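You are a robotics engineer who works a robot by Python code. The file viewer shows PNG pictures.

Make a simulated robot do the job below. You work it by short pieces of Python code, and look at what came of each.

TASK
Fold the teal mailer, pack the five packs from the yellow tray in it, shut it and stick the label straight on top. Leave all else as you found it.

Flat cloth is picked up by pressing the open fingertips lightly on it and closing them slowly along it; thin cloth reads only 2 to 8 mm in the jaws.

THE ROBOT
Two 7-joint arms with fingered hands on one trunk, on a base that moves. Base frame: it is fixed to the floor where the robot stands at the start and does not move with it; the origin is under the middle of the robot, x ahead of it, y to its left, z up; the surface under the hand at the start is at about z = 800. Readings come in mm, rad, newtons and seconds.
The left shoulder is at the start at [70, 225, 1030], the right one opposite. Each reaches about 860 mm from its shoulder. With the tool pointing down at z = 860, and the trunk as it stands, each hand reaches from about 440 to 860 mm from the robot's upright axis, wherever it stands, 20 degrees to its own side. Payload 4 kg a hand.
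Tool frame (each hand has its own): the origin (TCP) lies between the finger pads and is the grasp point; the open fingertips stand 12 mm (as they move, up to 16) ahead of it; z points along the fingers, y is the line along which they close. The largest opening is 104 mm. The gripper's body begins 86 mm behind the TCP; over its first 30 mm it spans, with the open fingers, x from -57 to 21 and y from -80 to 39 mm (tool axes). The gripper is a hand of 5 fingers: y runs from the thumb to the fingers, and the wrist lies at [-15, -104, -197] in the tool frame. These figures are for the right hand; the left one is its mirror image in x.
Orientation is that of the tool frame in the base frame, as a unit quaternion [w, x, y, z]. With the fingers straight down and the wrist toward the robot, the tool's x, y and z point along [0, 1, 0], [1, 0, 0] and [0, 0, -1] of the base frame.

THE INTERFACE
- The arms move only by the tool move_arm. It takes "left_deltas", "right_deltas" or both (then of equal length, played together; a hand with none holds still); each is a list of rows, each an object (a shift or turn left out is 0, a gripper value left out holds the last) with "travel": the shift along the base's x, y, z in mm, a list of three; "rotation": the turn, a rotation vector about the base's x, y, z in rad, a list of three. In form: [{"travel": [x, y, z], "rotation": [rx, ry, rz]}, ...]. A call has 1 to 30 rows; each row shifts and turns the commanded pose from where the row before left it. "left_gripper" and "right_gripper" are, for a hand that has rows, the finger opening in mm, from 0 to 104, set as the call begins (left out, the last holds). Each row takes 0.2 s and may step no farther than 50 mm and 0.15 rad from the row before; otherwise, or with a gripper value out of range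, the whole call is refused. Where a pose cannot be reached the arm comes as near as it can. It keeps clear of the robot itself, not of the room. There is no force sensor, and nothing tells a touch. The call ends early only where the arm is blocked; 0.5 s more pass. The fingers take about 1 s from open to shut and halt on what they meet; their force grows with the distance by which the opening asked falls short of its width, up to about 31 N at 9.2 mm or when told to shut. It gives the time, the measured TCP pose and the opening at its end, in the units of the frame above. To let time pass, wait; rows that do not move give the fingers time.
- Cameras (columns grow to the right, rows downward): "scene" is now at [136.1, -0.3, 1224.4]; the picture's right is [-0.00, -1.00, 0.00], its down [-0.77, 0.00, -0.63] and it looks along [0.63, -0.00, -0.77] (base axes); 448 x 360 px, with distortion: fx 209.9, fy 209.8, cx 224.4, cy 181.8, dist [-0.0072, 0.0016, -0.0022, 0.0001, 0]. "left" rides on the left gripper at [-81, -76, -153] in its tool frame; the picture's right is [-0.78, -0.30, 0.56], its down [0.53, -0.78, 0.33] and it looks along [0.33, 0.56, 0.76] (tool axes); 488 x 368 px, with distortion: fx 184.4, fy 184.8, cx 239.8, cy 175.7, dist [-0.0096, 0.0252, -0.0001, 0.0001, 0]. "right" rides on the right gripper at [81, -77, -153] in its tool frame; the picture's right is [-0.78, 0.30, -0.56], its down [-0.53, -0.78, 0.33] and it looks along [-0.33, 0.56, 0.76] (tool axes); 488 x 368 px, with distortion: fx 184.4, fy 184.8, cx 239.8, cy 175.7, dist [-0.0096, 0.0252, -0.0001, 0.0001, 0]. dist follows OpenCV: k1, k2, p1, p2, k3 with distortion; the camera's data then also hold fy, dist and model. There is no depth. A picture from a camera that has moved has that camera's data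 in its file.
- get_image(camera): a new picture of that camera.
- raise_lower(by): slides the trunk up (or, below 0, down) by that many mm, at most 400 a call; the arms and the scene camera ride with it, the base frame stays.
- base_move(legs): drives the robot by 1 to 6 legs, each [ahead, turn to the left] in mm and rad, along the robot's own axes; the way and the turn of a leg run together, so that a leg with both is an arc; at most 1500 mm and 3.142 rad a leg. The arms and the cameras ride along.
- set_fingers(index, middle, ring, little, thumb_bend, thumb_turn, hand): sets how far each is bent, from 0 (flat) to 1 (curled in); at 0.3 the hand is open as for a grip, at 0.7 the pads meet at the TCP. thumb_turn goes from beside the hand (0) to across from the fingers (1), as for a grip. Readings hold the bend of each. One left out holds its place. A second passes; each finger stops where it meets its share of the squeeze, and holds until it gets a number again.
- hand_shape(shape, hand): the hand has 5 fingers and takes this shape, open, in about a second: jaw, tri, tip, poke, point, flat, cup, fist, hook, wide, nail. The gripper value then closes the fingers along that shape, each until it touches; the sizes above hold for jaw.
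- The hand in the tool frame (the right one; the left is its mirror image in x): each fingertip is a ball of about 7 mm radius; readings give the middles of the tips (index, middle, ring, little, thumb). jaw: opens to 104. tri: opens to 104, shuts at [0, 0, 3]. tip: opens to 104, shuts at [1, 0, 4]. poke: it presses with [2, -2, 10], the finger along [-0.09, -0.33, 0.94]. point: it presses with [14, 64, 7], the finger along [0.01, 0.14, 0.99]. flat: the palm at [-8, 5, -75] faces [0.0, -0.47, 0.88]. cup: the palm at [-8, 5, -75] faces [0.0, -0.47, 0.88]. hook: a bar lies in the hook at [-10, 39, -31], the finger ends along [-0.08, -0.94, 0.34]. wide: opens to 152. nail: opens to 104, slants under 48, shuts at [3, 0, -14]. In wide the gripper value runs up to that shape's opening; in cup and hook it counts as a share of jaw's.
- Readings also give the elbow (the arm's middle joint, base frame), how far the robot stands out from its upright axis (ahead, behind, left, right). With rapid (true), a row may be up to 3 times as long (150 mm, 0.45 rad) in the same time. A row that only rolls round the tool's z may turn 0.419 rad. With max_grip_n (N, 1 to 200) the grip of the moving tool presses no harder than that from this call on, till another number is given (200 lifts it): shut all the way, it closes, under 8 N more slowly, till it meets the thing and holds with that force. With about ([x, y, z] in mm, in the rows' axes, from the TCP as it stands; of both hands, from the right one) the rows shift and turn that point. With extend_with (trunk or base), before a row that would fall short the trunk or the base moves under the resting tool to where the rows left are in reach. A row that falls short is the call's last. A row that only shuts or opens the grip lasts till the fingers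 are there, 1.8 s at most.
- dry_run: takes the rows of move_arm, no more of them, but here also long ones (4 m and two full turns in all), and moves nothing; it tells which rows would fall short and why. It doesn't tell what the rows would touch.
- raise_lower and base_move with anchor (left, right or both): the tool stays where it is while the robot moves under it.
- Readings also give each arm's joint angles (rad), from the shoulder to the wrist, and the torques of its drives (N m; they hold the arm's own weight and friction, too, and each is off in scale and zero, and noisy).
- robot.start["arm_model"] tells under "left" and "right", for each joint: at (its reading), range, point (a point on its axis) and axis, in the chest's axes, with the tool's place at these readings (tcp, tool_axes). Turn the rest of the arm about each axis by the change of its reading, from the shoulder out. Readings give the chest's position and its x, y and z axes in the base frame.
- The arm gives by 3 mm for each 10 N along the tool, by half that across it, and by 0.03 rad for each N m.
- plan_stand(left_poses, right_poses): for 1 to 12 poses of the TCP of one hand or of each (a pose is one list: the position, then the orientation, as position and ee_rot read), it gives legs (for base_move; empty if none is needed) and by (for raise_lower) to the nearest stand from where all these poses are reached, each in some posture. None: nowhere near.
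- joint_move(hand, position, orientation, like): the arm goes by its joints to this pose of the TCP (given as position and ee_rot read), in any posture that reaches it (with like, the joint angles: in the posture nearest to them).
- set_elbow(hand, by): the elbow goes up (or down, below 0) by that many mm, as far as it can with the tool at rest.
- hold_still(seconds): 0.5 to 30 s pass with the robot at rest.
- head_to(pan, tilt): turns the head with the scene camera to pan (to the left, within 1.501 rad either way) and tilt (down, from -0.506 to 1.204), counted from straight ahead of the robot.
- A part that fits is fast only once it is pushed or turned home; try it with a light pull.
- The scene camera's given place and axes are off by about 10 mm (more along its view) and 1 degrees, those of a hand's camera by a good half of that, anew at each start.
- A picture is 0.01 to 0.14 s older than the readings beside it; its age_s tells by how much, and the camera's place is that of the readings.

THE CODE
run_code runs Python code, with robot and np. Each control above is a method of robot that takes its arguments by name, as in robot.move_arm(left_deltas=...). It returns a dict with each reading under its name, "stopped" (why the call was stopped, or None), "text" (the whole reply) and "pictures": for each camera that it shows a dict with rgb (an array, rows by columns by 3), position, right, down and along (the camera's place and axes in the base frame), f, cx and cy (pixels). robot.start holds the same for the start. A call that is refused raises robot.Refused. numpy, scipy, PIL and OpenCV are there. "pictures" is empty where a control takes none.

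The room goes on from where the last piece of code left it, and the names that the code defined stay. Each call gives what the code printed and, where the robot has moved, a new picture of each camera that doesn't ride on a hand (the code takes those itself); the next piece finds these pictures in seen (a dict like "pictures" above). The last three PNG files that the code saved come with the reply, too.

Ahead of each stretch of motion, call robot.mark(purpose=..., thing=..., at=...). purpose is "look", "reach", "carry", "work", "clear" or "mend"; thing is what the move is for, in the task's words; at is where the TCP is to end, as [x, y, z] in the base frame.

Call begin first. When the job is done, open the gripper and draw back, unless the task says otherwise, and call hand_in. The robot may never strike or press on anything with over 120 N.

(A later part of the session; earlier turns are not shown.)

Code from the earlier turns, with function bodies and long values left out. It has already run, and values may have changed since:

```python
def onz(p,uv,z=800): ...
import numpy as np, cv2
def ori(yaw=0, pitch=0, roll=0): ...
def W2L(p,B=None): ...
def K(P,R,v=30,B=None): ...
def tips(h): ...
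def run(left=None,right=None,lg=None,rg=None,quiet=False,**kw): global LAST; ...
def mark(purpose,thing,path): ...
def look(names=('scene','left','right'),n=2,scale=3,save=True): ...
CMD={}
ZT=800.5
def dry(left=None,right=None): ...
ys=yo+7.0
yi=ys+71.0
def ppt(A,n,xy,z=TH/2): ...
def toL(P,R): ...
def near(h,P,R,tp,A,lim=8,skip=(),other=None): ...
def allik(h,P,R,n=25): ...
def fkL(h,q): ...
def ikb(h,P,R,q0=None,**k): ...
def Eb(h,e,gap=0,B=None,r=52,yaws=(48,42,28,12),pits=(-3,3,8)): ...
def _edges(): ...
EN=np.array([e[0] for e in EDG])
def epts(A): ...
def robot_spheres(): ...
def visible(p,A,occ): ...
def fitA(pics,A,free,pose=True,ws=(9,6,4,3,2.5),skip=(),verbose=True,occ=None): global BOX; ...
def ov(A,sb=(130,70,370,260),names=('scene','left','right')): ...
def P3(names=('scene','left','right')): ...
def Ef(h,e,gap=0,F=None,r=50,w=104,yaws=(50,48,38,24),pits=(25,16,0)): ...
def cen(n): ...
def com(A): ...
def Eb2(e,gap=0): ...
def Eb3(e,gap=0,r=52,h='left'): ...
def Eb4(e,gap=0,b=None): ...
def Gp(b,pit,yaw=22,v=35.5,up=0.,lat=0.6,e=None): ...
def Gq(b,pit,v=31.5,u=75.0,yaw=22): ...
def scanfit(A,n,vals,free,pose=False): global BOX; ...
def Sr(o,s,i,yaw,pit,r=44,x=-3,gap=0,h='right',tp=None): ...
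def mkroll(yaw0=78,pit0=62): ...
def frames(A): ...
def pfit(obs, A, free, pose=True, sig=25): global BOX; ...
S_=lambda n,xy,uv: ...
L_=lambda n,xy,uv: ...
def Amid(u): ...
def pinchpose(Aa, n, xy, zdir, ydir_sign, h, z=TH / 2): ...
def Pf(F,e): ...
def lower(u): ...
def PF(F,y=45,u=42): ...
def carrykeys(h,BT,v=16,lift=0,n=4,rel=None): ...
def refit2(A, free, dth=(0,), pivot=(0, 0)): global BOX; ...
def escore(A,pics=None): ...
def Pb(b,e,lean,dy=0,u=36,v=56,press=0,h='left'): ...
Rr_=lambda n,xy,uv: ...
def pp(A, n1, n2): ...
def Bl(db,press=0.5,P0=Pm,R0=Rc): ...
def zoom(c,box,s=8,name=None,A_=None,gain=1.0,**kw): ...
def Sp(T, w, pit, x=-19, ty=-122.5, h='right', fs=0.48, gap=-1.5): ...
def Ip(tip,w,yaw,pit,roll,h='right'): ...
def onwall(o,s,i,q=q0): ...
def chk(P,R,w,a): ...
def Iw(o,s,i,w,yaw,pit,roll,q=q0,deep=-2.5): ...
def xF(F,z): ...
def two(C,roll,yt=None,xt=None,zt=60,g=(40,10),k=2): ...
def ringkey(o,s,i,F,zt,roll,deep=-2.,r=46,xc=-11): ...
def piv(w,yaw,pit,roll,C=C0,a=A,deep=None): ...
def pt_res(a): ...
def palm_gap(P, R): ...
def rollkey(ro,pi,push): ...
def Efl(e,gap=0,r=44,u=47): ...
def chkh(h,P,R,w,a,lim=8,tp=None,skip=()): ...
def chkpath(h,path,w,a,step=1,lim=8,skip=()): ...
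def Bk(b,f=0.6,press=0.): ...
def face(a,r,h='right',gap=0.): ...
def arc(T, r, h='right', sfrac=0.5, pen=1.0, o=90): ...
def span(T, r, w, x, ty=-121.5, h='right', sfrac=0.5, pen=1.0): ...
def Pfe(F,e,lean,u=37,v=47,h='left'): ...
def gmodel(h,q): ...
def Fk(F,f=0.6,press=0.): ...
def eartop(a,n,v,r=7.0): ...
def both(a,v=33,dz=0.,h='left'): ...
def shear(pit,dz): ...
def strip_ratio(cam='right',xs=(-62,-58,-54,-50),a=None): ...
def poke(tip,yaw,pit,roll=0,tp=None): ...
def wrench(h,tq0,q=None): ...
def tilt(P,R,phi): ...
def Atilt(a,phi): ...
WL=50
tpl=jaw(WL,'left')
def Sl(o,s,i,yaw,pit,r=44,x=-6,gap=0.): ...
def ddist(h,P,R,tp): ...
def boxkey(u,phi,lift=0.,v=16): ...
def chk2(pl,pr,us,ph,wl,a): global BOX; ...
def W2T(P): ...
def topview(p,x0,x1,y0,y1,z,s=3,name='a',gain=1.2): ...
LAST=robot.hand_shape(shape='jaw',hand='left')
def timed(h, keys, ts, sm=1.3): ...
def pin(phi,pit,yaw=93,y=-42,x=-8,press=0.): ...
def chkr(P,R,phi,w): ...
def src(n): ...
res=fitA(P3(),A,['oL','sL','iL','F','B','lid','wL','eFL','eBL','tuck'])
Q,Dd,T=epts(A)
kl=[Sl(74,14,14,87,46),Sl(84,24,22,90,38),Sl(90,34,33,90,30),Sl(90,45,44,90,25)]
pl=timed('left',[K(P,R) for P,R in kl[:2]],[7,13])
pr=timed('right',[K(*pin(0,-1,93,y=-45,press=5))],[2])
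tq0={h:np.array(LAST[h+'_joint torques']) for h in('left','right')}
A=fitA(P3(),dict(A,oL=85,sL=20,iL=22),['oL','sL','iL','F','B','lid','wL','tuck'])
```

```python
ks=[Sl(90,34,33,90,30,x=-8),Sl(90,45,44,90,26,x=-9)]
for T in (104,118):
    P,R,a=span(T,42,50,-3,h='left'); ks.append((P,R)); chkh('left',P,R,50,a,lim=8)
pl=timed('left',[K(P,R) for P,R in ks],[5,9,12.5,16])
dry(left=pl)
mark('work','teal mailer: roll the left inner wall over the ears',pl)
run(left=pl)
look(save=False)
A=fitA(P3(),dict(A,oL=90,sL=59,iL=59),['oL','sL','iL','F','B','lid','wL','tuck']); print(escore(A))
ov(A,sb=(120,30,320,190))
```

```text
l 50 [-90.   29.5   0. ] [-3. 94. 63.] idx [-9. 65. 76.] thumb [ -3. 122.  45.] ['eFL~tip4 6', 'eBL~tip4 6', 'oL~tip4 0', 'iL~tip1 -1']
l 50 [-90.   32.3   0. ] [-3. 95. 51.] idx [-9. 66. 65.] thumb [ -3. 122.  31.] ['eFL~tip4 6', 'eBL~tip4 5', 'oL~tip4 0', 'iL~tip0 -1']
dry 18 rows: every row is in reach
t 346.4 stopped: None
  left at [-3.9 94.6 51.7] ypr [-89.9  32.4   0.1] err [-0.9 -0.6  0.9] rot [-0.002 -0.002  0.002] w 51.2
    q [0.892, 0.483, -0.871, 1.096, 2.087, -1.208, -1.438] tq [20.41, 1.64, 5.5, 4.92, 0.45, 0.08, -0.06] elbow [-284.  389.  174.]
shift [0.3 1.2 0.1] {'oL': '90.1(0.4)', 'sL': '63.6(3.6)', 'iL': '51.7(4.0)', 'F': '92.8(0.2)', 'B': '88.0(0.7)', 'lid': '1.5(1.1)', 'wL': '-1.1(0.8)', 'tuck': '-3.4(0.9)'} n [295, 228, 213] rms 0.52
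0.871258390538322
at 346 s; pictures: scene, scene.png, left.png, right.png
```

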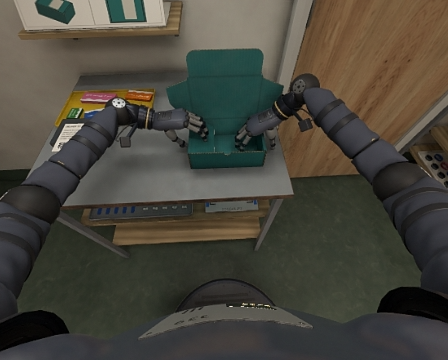

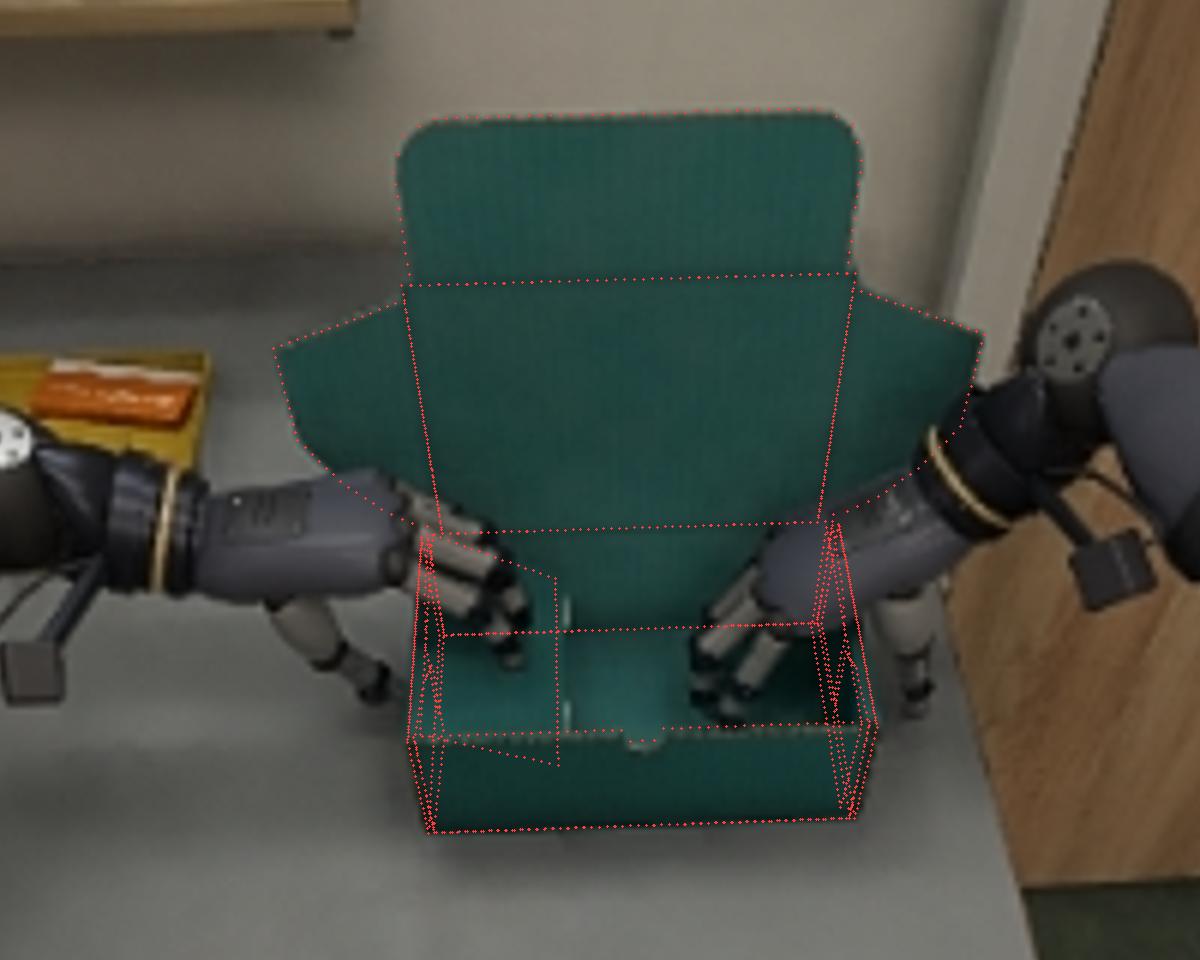

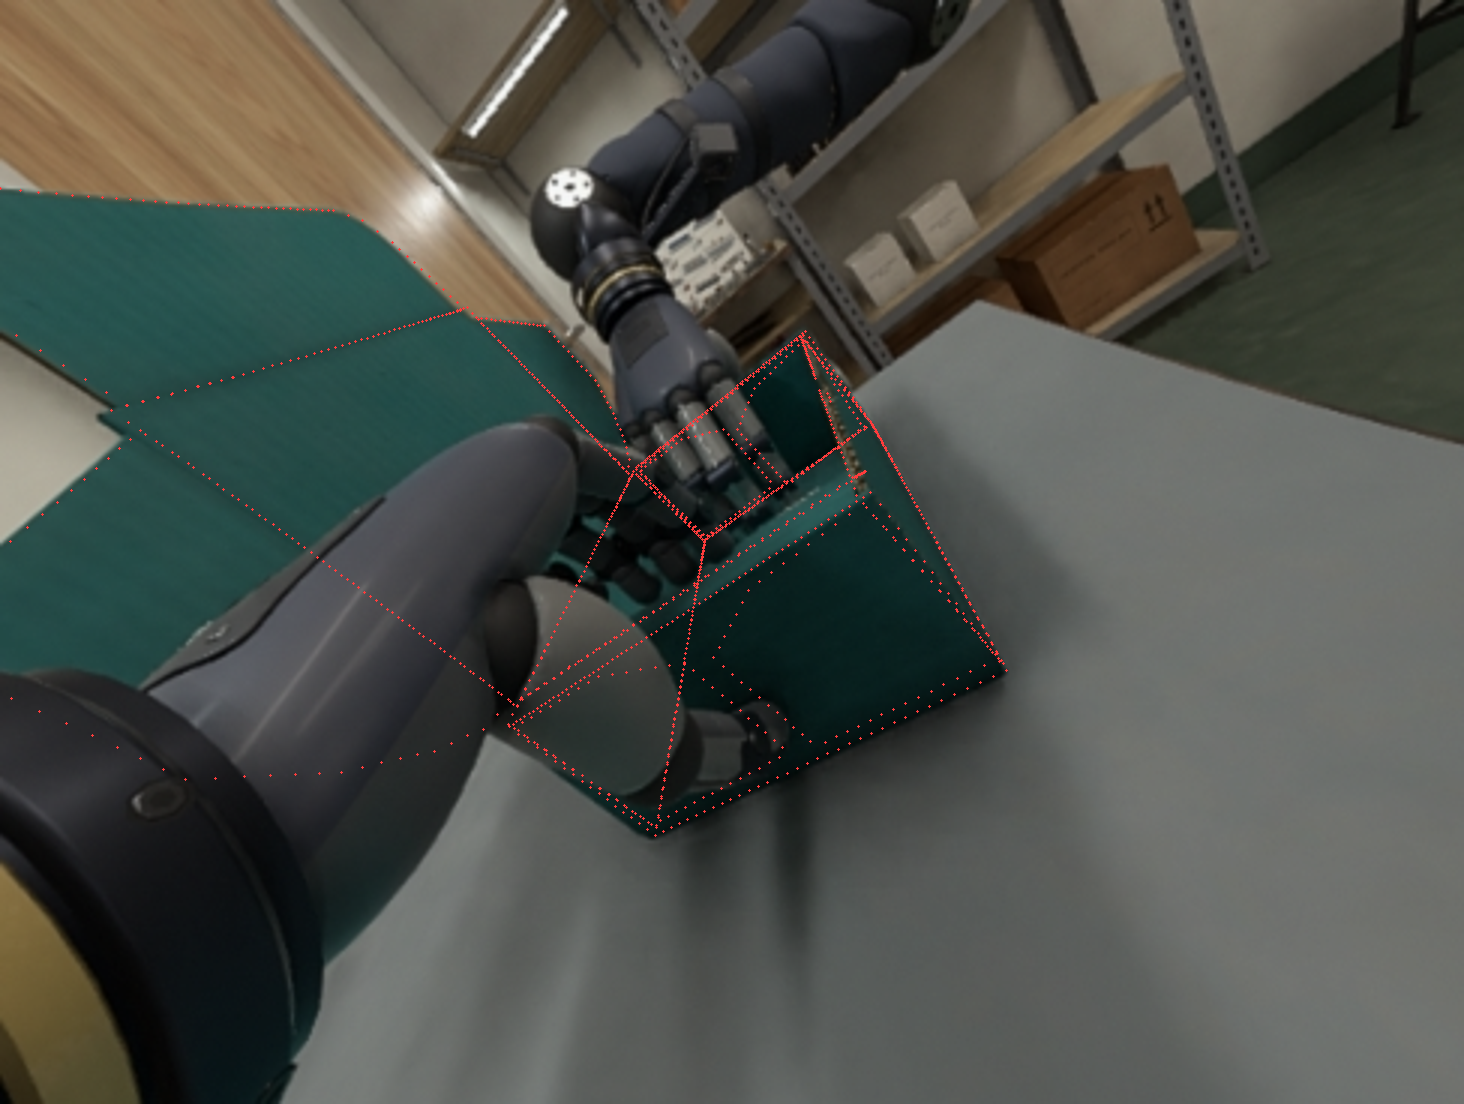

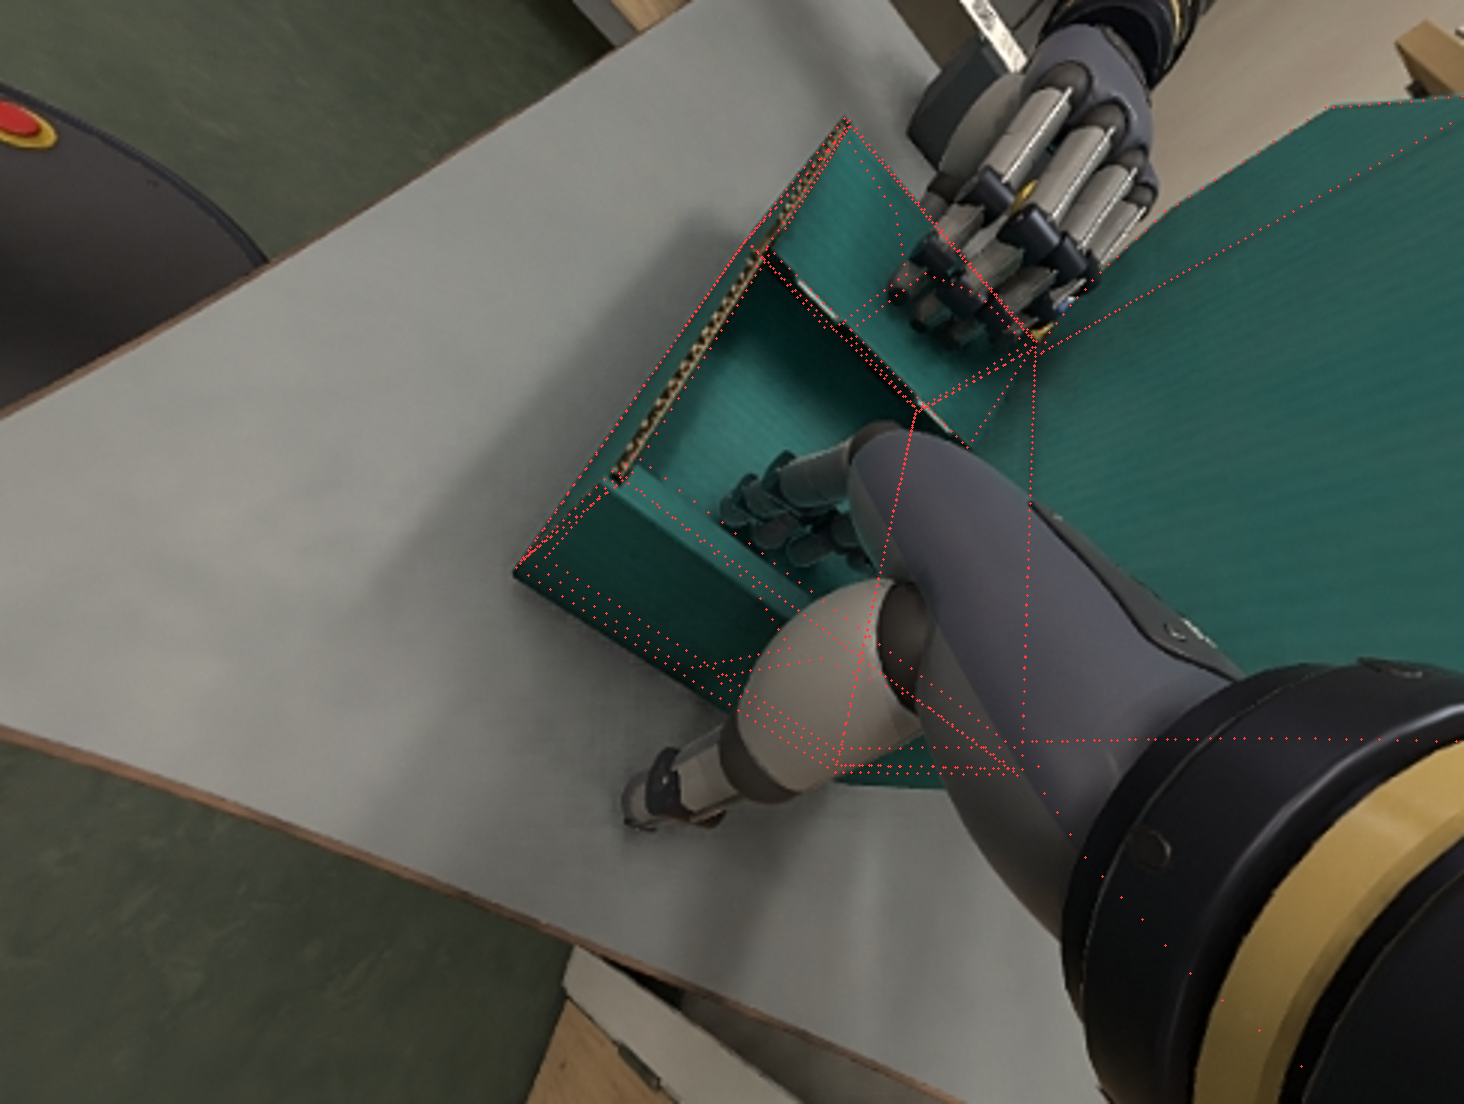

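```python
ks=[((0,99,42),ori(-90,30)),((3,106,34),ori(-90,18)),((4,109.7,31),ori(-90,10))]
for (P,R),w,T in zip(ks,(42,22,7),(135,160,178)): chkh('left',np.array(P,float),R,w,dict(A,oL=90,sL=T/2,iL=T/2),lim=8)
pl=timed('left',[K(P,R) for P,R in ks],[1.5,3.2,4.6])
pl=pl+[pl[-1]]*2
dry(left=pl)
mark('work','teal mailer: press the left inner wall out against the ears',pl)
run(left=pl,lg=0,max_grip_n=18)
print(LAST['left_fingertips'],LAST['left_bend'])
look(save=False)
A=fitA(P3(),dict(A,oL=90,sL=88,iL=88),['oL','iL','F','B','lid','wL','tuck']); print(escore(A))
ov(A,sb=(120,30,320,190))
```

```text
l 42 [-90.  30.   0.] [ 0. 99. 42.] idx [-6. 73. 53.] thumb [ -0. 123.  25.] ['eFL~tip4 7', 'eBL~tip4 5', 'oL~tip4 1', 'iL~tip0 -2']
l 22 [-90.  18.   0.] [  3. 106.  34.] idx [-3. 88. 36.] thumb [  3. 123.  25.] ['eBL~tip4 5', 'oL~tip4 2', 'iL~tip0 -5']
l 7 [-90.  10.   0.] [  4. 110.  31.] idx [-2. 99. 29.] thumb [  4. 120.  26.] ['eFL~tip0 0', 'eBL~tip4 2', 'oL~tip4 -1', 'sL~pip3 7', 'iL~tip0 -3']
dry 8 rows: every row is in reach
t 348.6 stopped: None
  left at [  2.1 108.7  31.7] ypr [-90.   10.1   0.1] err [-1.9 -1.   0.7] rot [-0.002 -0.002 -0.   ] w 26.9
    q [1.04, 0.482, -1.061, 1.152, 1.796, -1.203, -1.185] tq [22.42, 3.78, 6.85, 2.67, 0.01, 0.09, -0.14] elbow [-261.  388.  210.]
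[[-6.1, 20.5, 3.8], [11.0, 22.6, 2.8], [27.0, 24.6, -0.7], [43.0, 18.5, -11.8], [-1.4, -13.5, 0.7]] [0.59, 0.59, 0.57, 0.62, 0.62, 1.0]
shift [-0.8  0.9 -0.2] {'oL': '87.5(0.4)', 'iL': '67.3(4.3)', 'F': '93.0(0.2)', 'B': '89.7(0.5)', 'lid': '-1.2(0.9)', 'wL': '-2.0(0.8)', 'tuck': '-0.5(1.1)'} n [274, 196, 190] rms 0.48
0.8874384126425683
at 349 s; pictures: scene, scene.png, left.png, right.png
```

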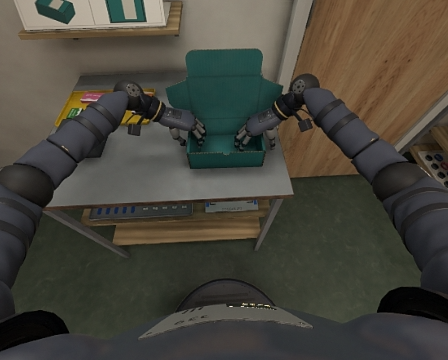

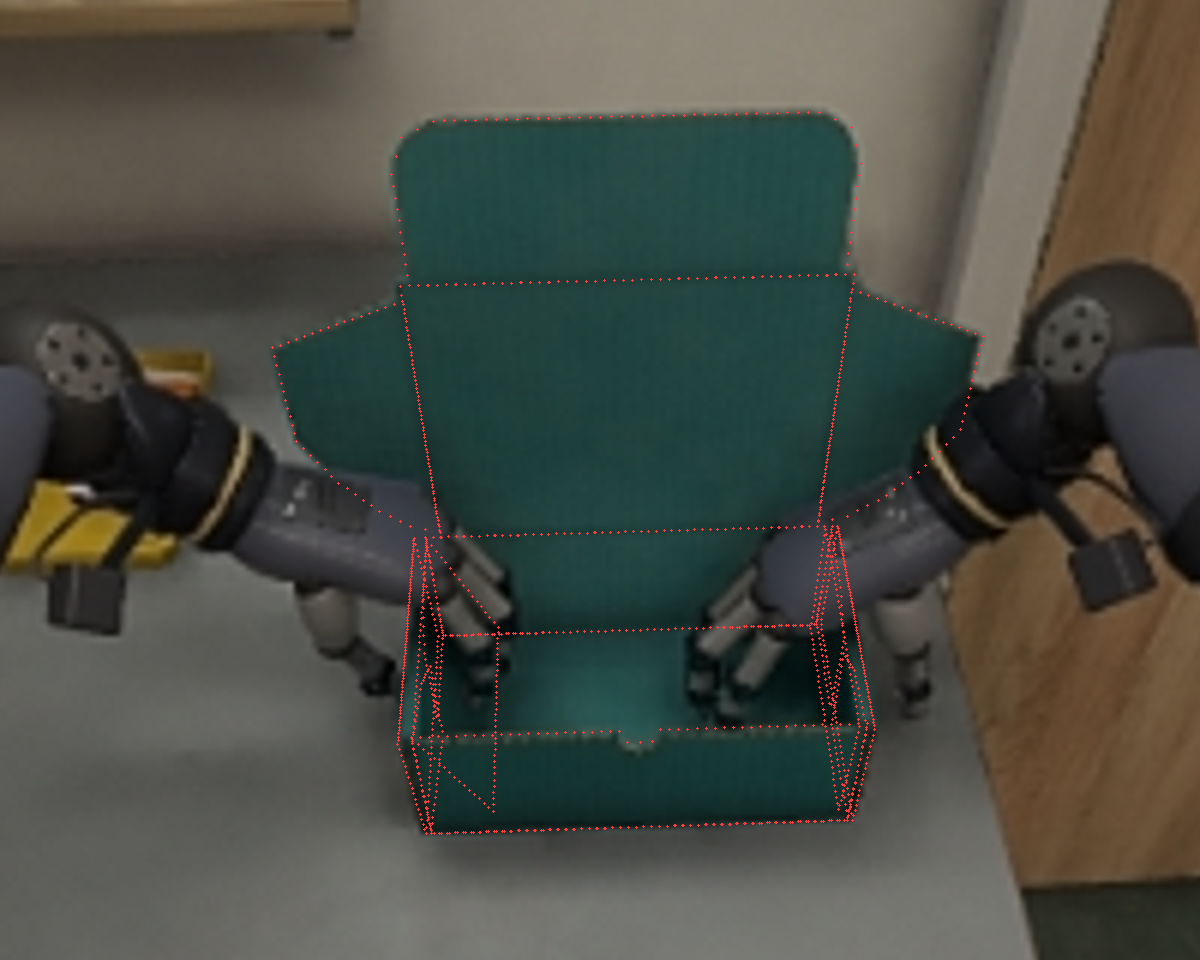

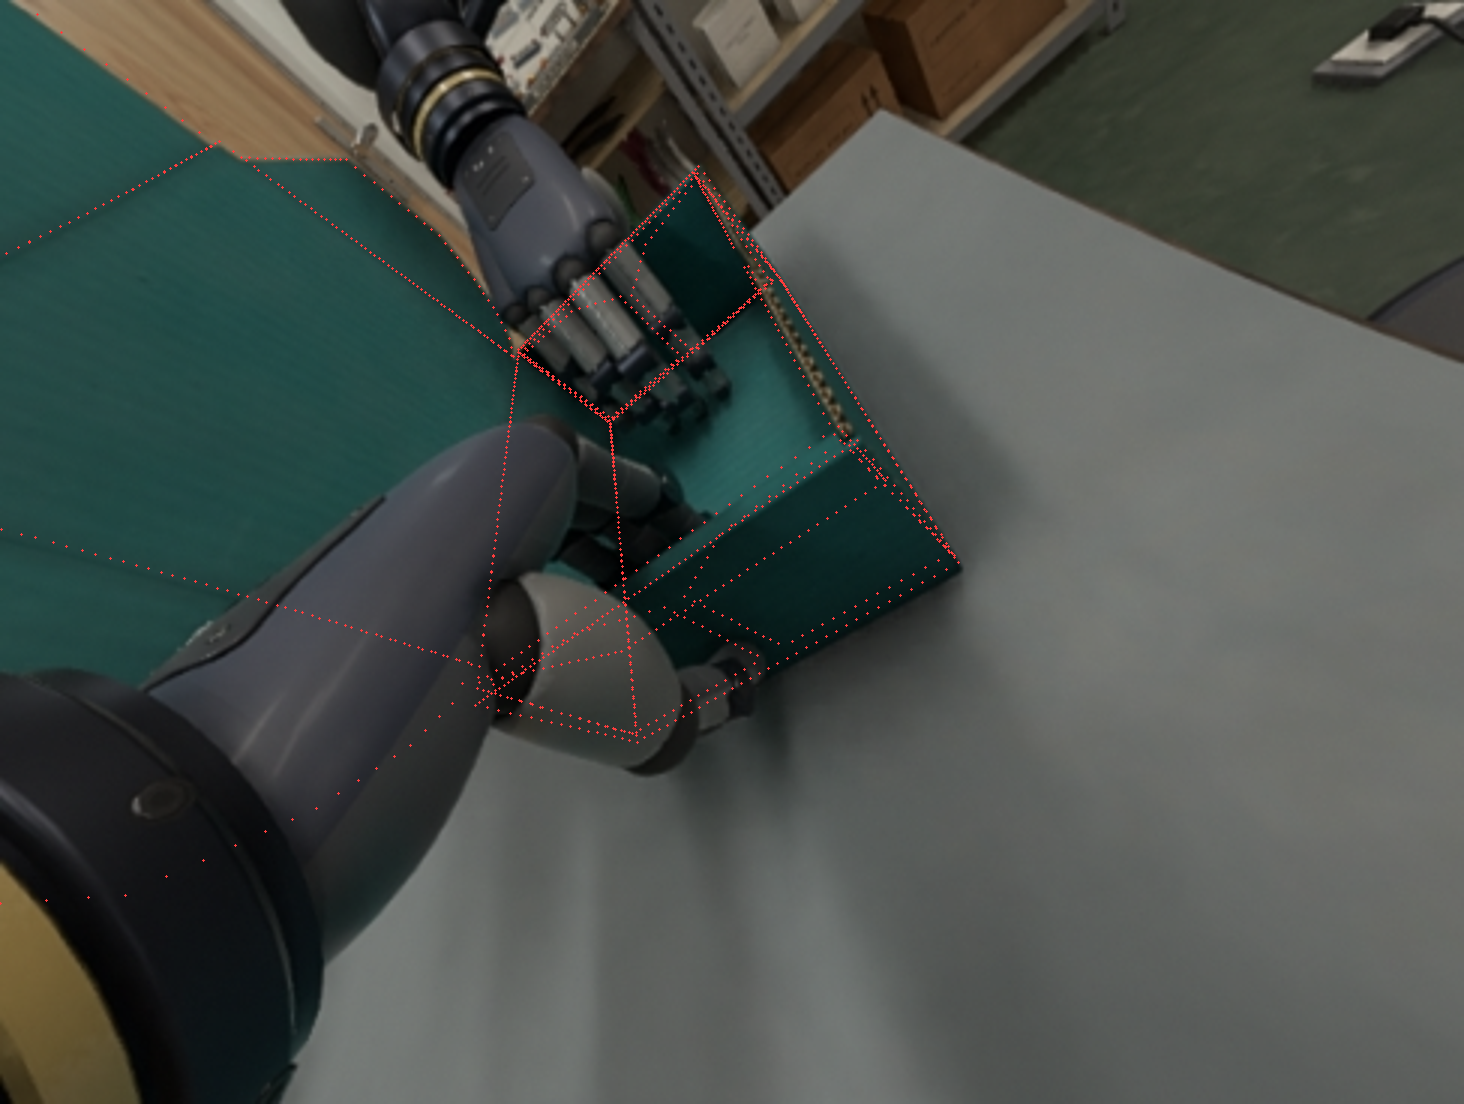

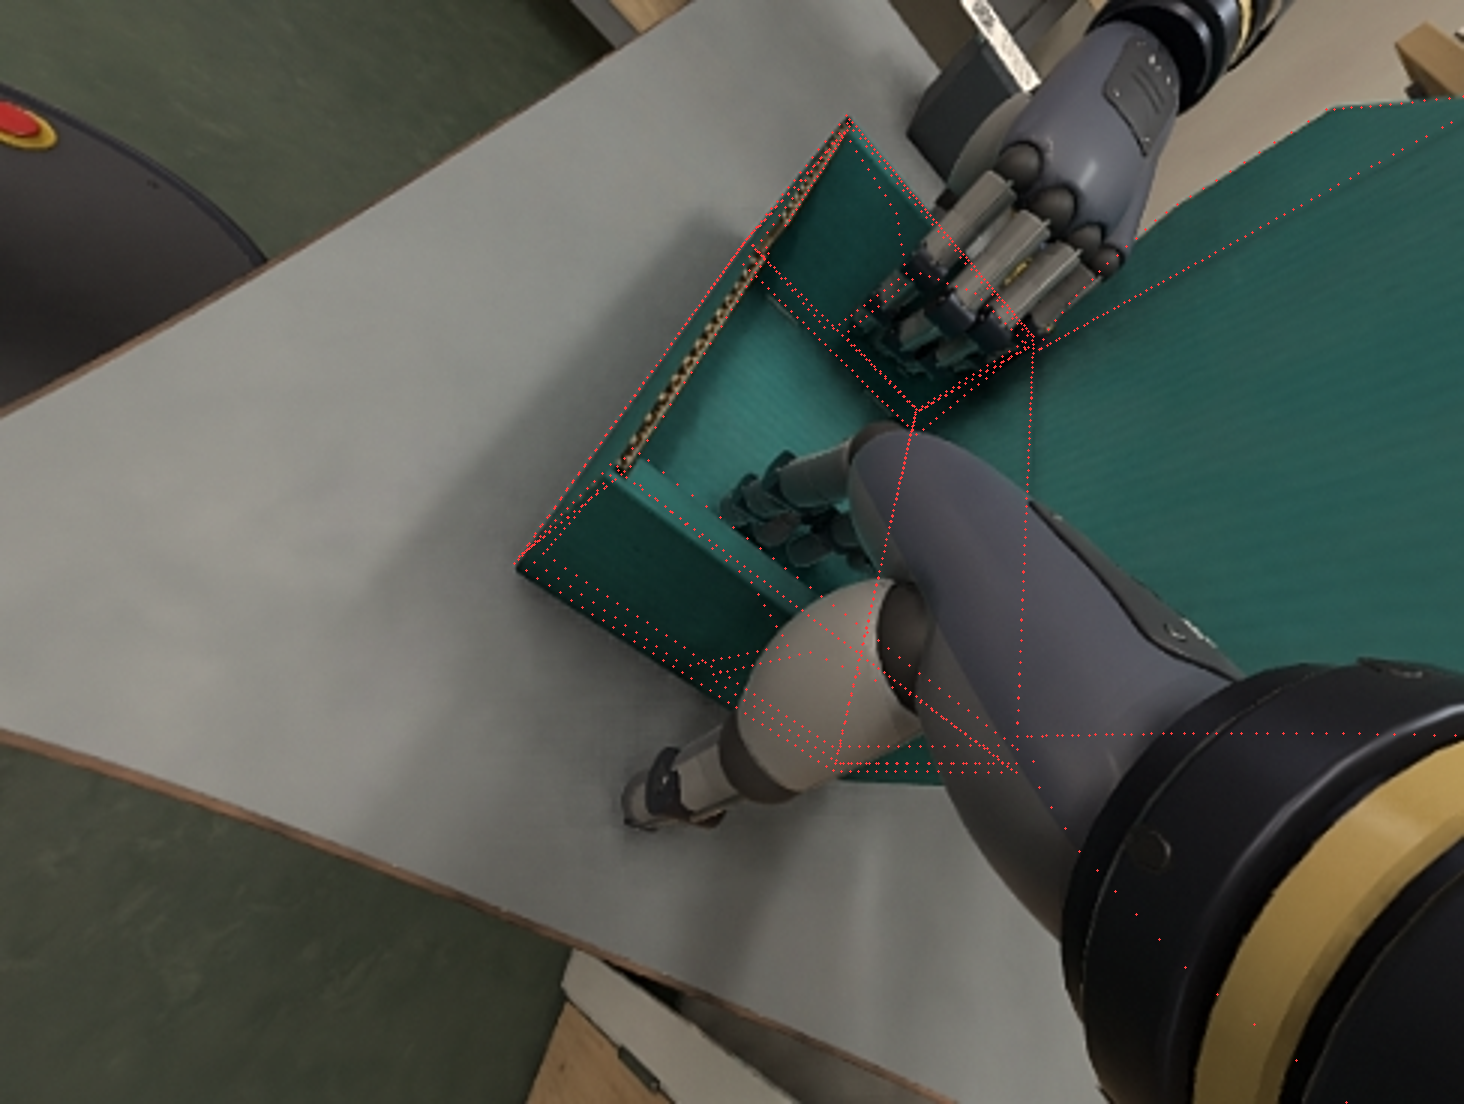

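```python
pl=timed('left',[K((4,108.5,31),ori(-90,10))],[2]); pl=pl+[pl[-1]]*3
run(left=pl,lg=0,max_grip_n=26)
print(LAST['left_fingertips'],LAST['left_bend'])
look(save=False)
A=fitA(P3(),dict(A,oL=90,sL=88,iL=86),['oL','iL','F','B','lid','wL','tuck']); print(escore(A))
ov(A,sb=(120,30,320,190),names=('left',))
zoom('right',(220,20,380,160),8,'zr.png',gain=1.8)
```

```text
t 350.2 stopped: None
  left at [  2.5 108.2  32.2] ypr [-89.9  10.1   0.1] err [-1.5 -0.3  1.2] rot [-0.002 -0.002  0.002] w 21.1
    q [1.042, 0.482, -1.061, 1.15, 1.798, -1.206, -1.189] tq [21.79, 3.2, 6.39, 2.34, -0.02, 0.11, -0.09] elbow [-260.  383.  214.]
[[-4.8, 19.2, 4.5], [11.6, 20.1, 3.6], [27.1, 20.3, -0.4], [43.0, 17.7, -11.5], [-1.0, -12.9, 1.0]] [0.61, 0.6, 0.61, 0.63, 0.63, 1.0]
shift [ 0.1  0.2 -0. ] {'oL': '88.5(0.4)', 'iL': '67.0(3.7)', 'F': '93.1(0.2)', 'B': '88.6(0.5)', 'lid': '0.5(0.8)', 'wL': '-1.6(0.8)', 'tuck': '-1.4(1.1)'} n [278, 200, 182] rms 0.46
0.899895520668413
at 350 s; pictures: scene, left.png, zr.png.png
```

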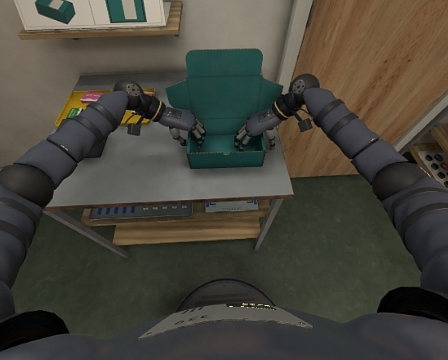

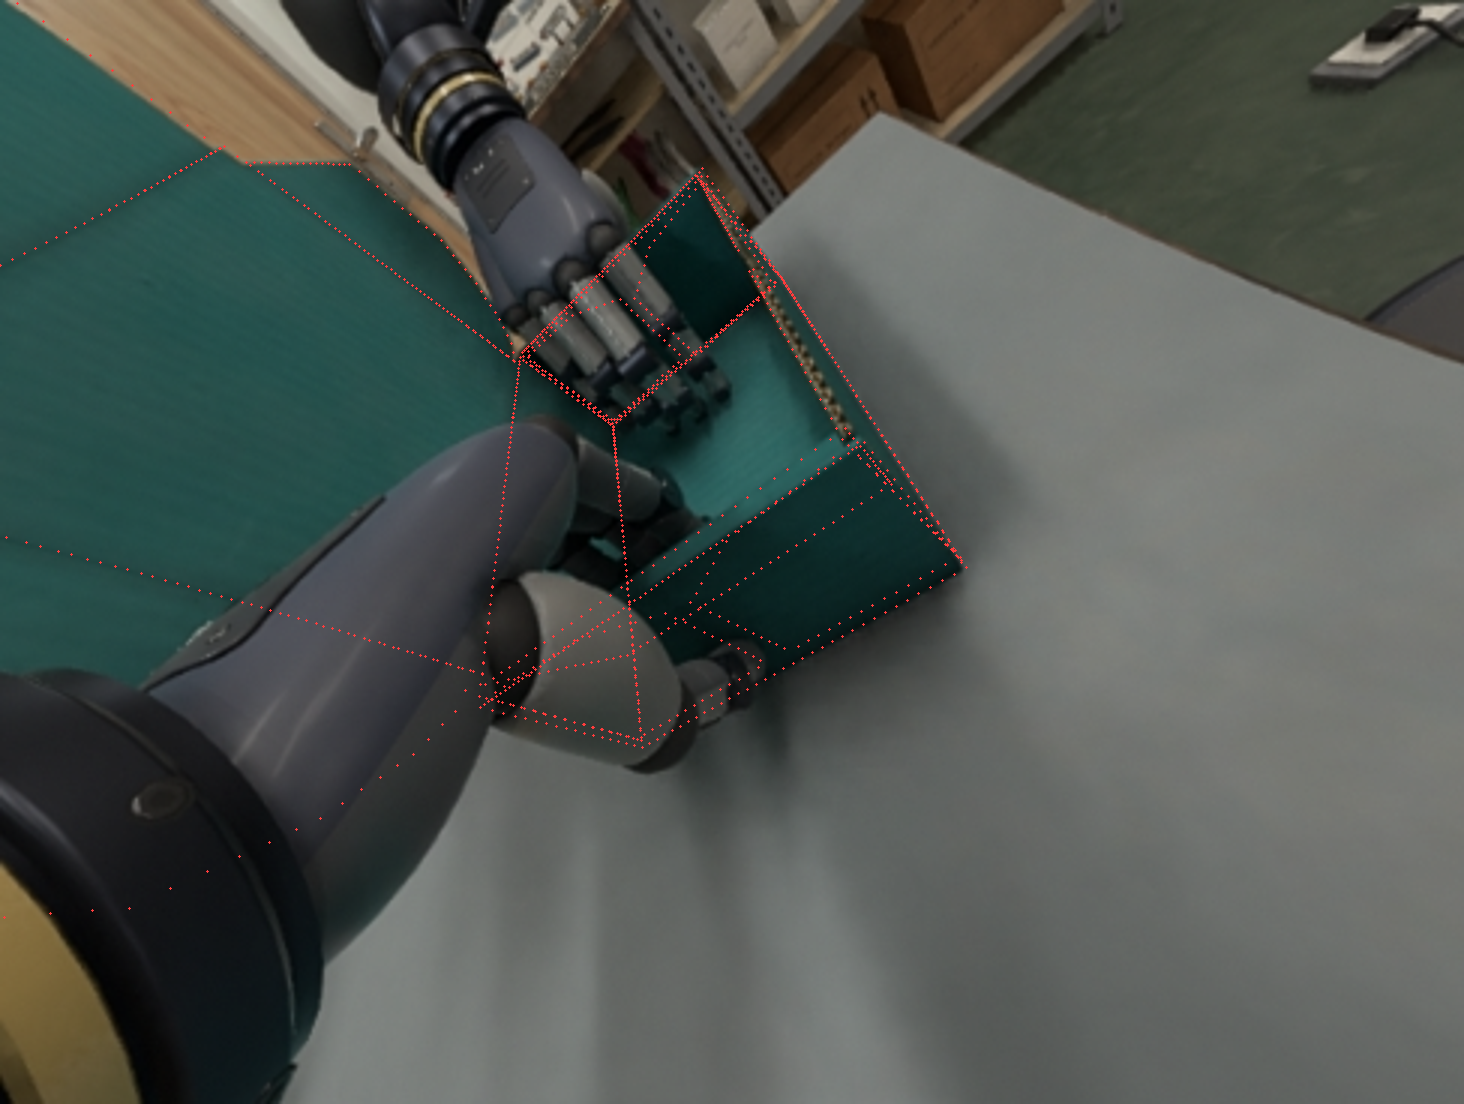

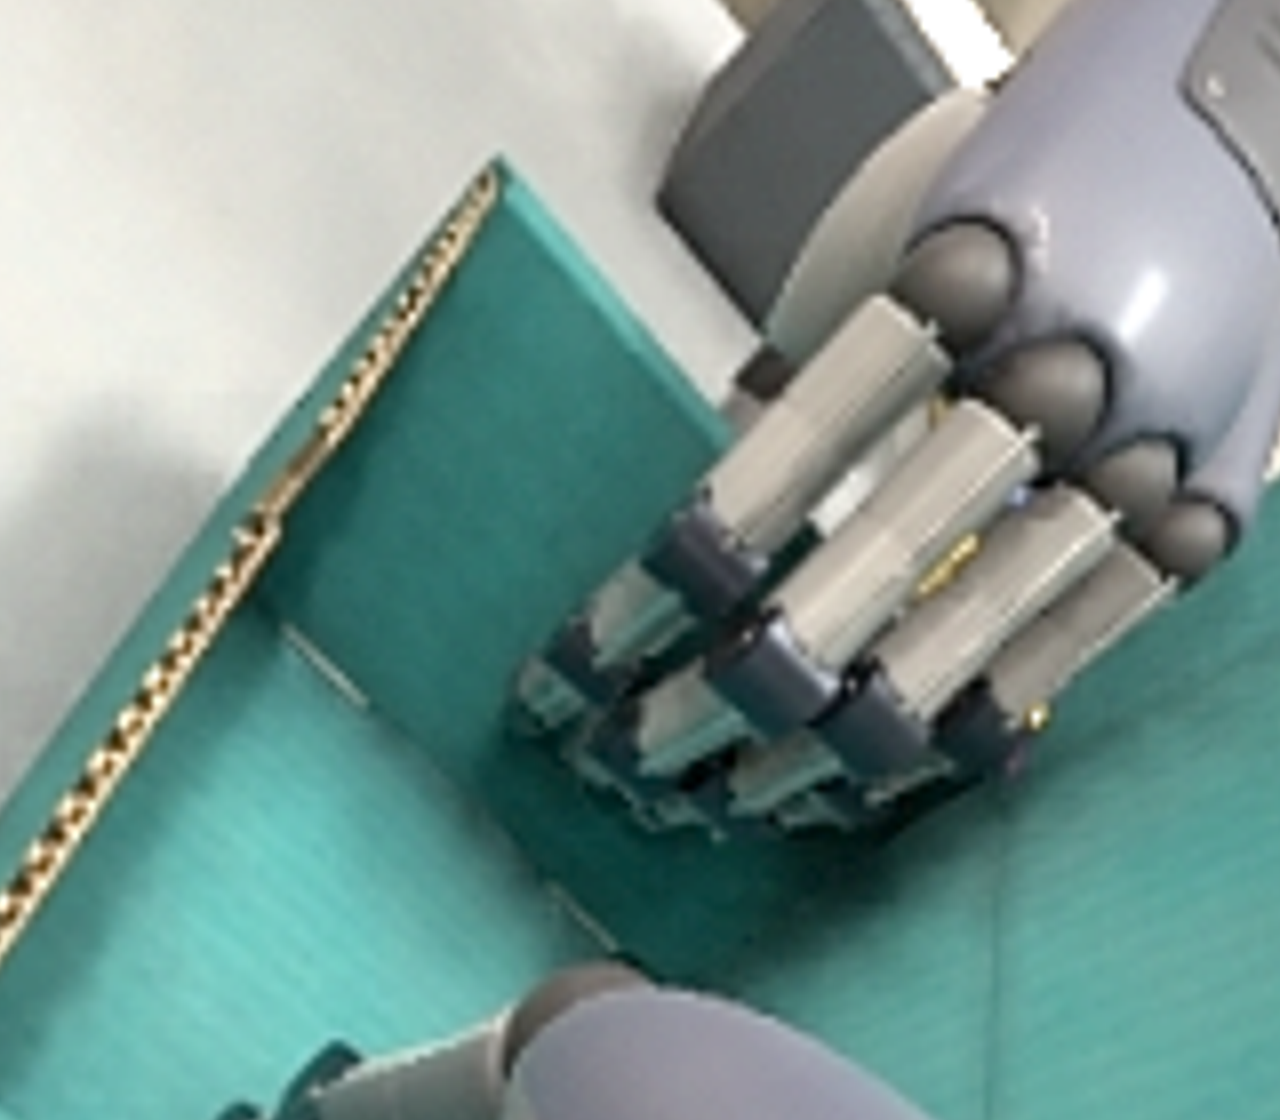

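```python
look(n=4,save=False)
for s0 in (70,90,110):
    a=fitA(P3(),dict(A,oL=89,sL=s0,iL=157-s0),['oL','sL','iL'],pose=False); print(escore(a))
zoom('left',(245,120,325,200),14,'zl',gain=1.6)
zoom('scene',(172,125,222,175),20,'zs',gain=1.6)
print(LAST['left_position'], toL(np.array(LAST['left_position']),np.eye(3))[0], tips('left'))
```

```text
shift [ 0. -0. -0.] {'oL': '88.4(0.3)', 'sL': '73.2(3.3)', 'iL': '77.7(4.6)'} n [275, 203, 183] rms 0.46
0.8901192624828134
shift [ 0. -0. -0.] {'oL': '88.4(0.3)', 'sL': '78.6(4.0)', 'iL': '72.6(4.3)'} n [277, 204, 182] rms 0.46
0.895317588050823
shift [ 0. -0. -0.] {'oL': '88.5(0.3)', 'sL': '85.4(4.2)', 'iL': '65.4(4.6)'} n [277, 202, 181] rms 0.47
0.8972056032725604
[546.4, -12.9, 832.7] [  2.324 108.061  32.2  ] [[ -2.426  88.358  31.136]
 [ 13.974  87.67   32.215]
 [ 29.464  88.215  36.221]
 [ 45.331  92.765  46.725]
 [  1.3   120.582  28.945]]
at 350 s; pictures: zl.png, zs.png
```

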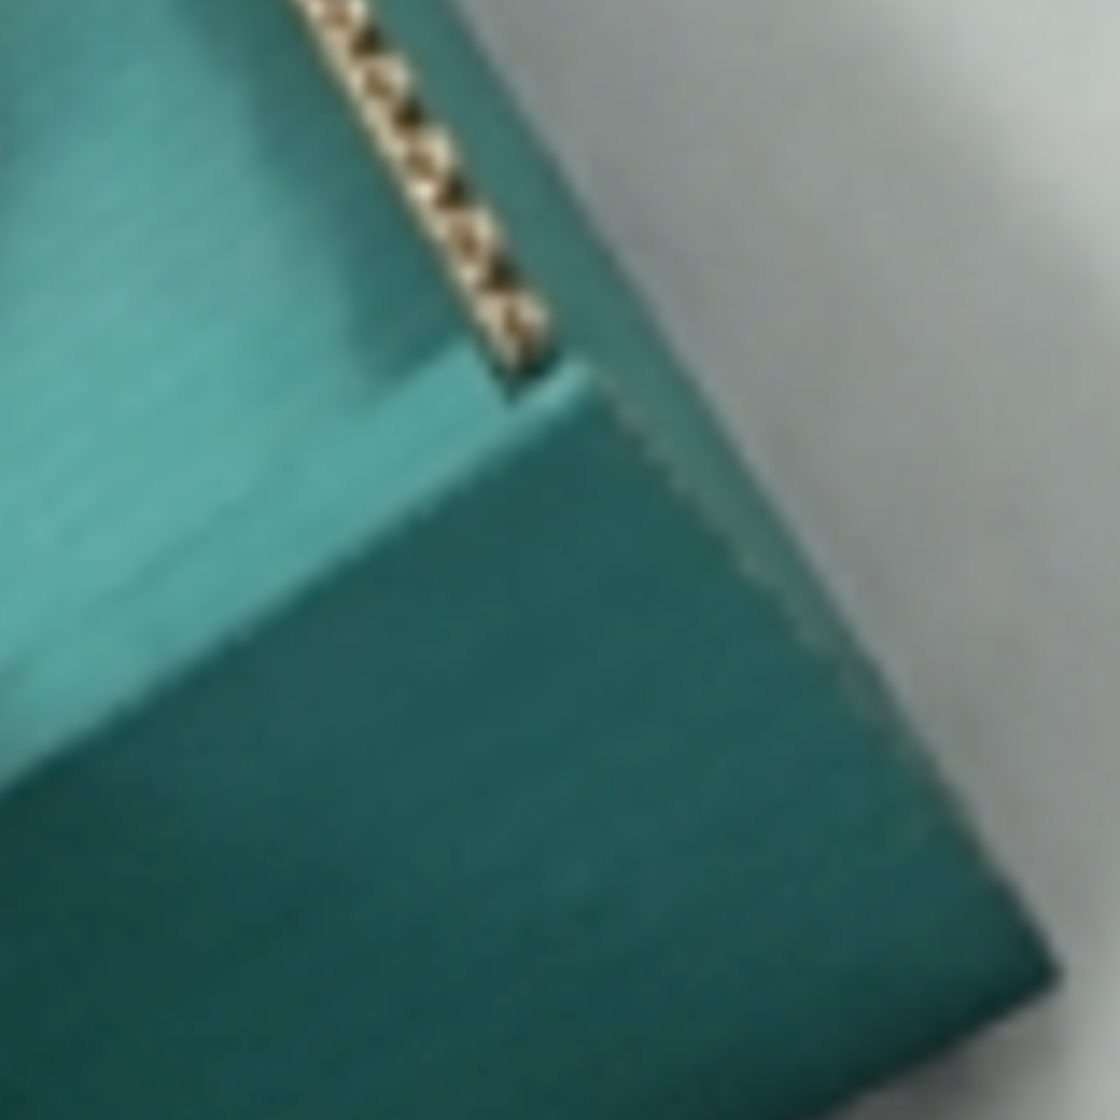

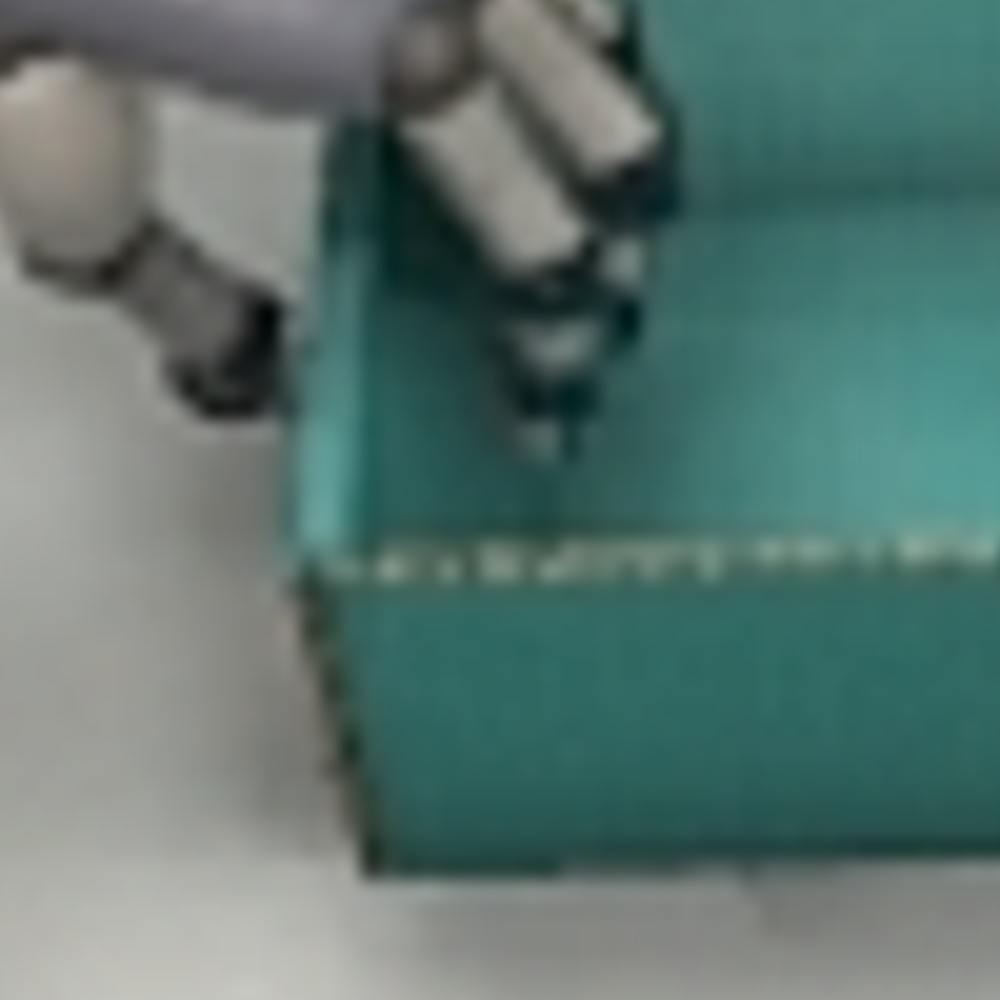

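```python
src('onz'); 
p=P3()[2]
for uv in [(220+285/8,20+628/8),(220+362/8,20+702/8),(220+560/8,20+890/8),(220+618/8,20+948/8)]:
    print([W2L(onz(p,uv,ZT+z)).round(1) for z in (2.3,6,10)])
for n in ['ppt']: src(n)
print(ys,yi)
for s,i in [(90,65),(90,70),(90,75),(90,80),(80,80),(75,90),(100,65)]:
    a=dict(A,oL=89,sL=s,iL=i); print(s,i,ppt(a,'iL',(0,ys)).round(1),ppt(a,'iL',(0,ys+71)).round(1),ppt(a,'iL',(0,ys+74.5)).round(1), near('left',*toL(np.array(LAST['left_position']),CMD['left'][1]),np.array(LAST['left_fingertips']),a,4))
```

```text
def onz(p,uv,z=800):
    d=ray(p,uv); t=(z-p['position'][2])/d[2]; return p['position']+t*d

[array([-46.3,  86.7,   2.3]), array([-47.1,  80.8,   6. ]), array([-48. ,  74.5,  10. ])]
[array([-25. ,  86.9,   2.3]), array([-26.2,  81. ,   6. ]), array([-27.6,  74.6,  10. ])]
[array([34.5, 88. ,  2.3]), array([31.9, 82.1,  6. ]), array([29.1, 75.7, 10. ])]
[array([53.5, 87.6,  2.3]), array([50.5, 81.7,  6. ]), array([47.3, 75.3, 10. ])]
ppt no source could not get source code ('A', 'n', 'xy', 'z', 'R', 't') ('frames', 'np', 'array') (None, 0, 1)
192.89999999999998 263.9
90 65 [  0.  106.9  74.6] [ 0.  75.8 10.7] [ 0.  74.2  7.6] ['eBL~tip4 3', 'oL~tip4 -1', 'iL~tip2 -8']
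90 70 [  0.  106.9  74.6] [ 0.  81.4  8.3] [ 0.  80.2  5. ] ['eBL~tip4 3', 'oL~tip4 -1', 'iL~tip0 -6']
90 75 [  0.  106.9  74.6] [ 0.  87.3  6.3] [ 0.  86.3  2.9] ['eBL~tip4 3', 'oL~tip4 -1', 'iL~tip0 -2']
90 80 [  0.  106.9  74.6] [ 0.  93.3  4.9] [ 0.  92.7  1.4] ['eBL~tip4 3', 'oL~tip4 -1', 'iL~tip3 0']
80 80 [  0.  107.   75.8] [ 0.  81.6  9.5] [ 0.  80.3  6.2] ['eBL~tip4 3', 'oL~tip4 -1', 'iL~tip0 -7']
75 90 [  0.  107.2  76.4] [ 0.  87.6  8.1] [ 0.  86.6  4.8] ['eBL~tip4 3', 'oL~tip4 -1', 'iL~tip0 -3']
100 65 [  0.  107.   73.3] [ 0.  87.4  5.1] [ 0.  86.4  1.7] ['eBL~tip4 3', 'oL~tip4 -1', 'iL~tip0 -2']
at 350 s; pictures: none, as the robot has not moved
```

```python
P0,R0=toL(*CMD['left']); th=P0+R0@np.array([-1,-8,1.5])
R1=ori(-90,22); P1=th-R1@np.array([-1,-8,1.5])+[0,2.5,0.5]
chkh('left',P1,R1,7,dict(A,oL=90,sL=80,iL=100),lim=10)
pl=timed('left',[K(P1,R1)],[3]); pl=pl+[pl[-1]]*2
run(left=pl,lg=0,max_grip_n=31)
print(LAST['left_fingertips'],LAST['left_bend']); print(tips('left'))
look(save=False)
zoom('right',(220,20,380,160),8,'zr',gain=1.8)
```

```text
l 7 [-90.  22.   0.] [  4. 112.  33.] idx [ -2. 100.  33.] thumb [  4. 121.  26.] ['eFL~tip0 -2', 'eBL~tip3 -3', 'oL~tip4 -0', 'sL~mid3 -2', 'iL~tip3 -6']
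t 351.9 stopped: None
  left at [  1.6 109.9  30. ] ypr [-90.6  20.9  -0.2] err [-2.2 -1.7 -3. ] rot [ 0.02   0.003 -0.011] w 14.7
    q [0.969, 0.492, -0.976, 1.079, 1.962, -1.22, -1.365] tq [28.28, 4.04, 10.35, 5.18, 1.61, 1.28, -0.05] elbow [-275.  387.  195.]
[[-7.5, 13.1, 4.0], [11.8, 12.7, 2.4], [27.6, 13.9, -1.4], [41.5, 17.2, -11.9], [-2.1, -5.6, -1.1]] [0.67, 0.67, 0.66, 0.65, 0.66, 1.0]
[[ -6.064  96.271  30.945]
 [ 13.249  97.006  32.246]
 [ 29.061  97.067  36.183]
 [ 42.996  97.571  47.133]
 [ -0.461 115.502  29.04 ]]
at 352 s; pictures: scene, zr.png
```

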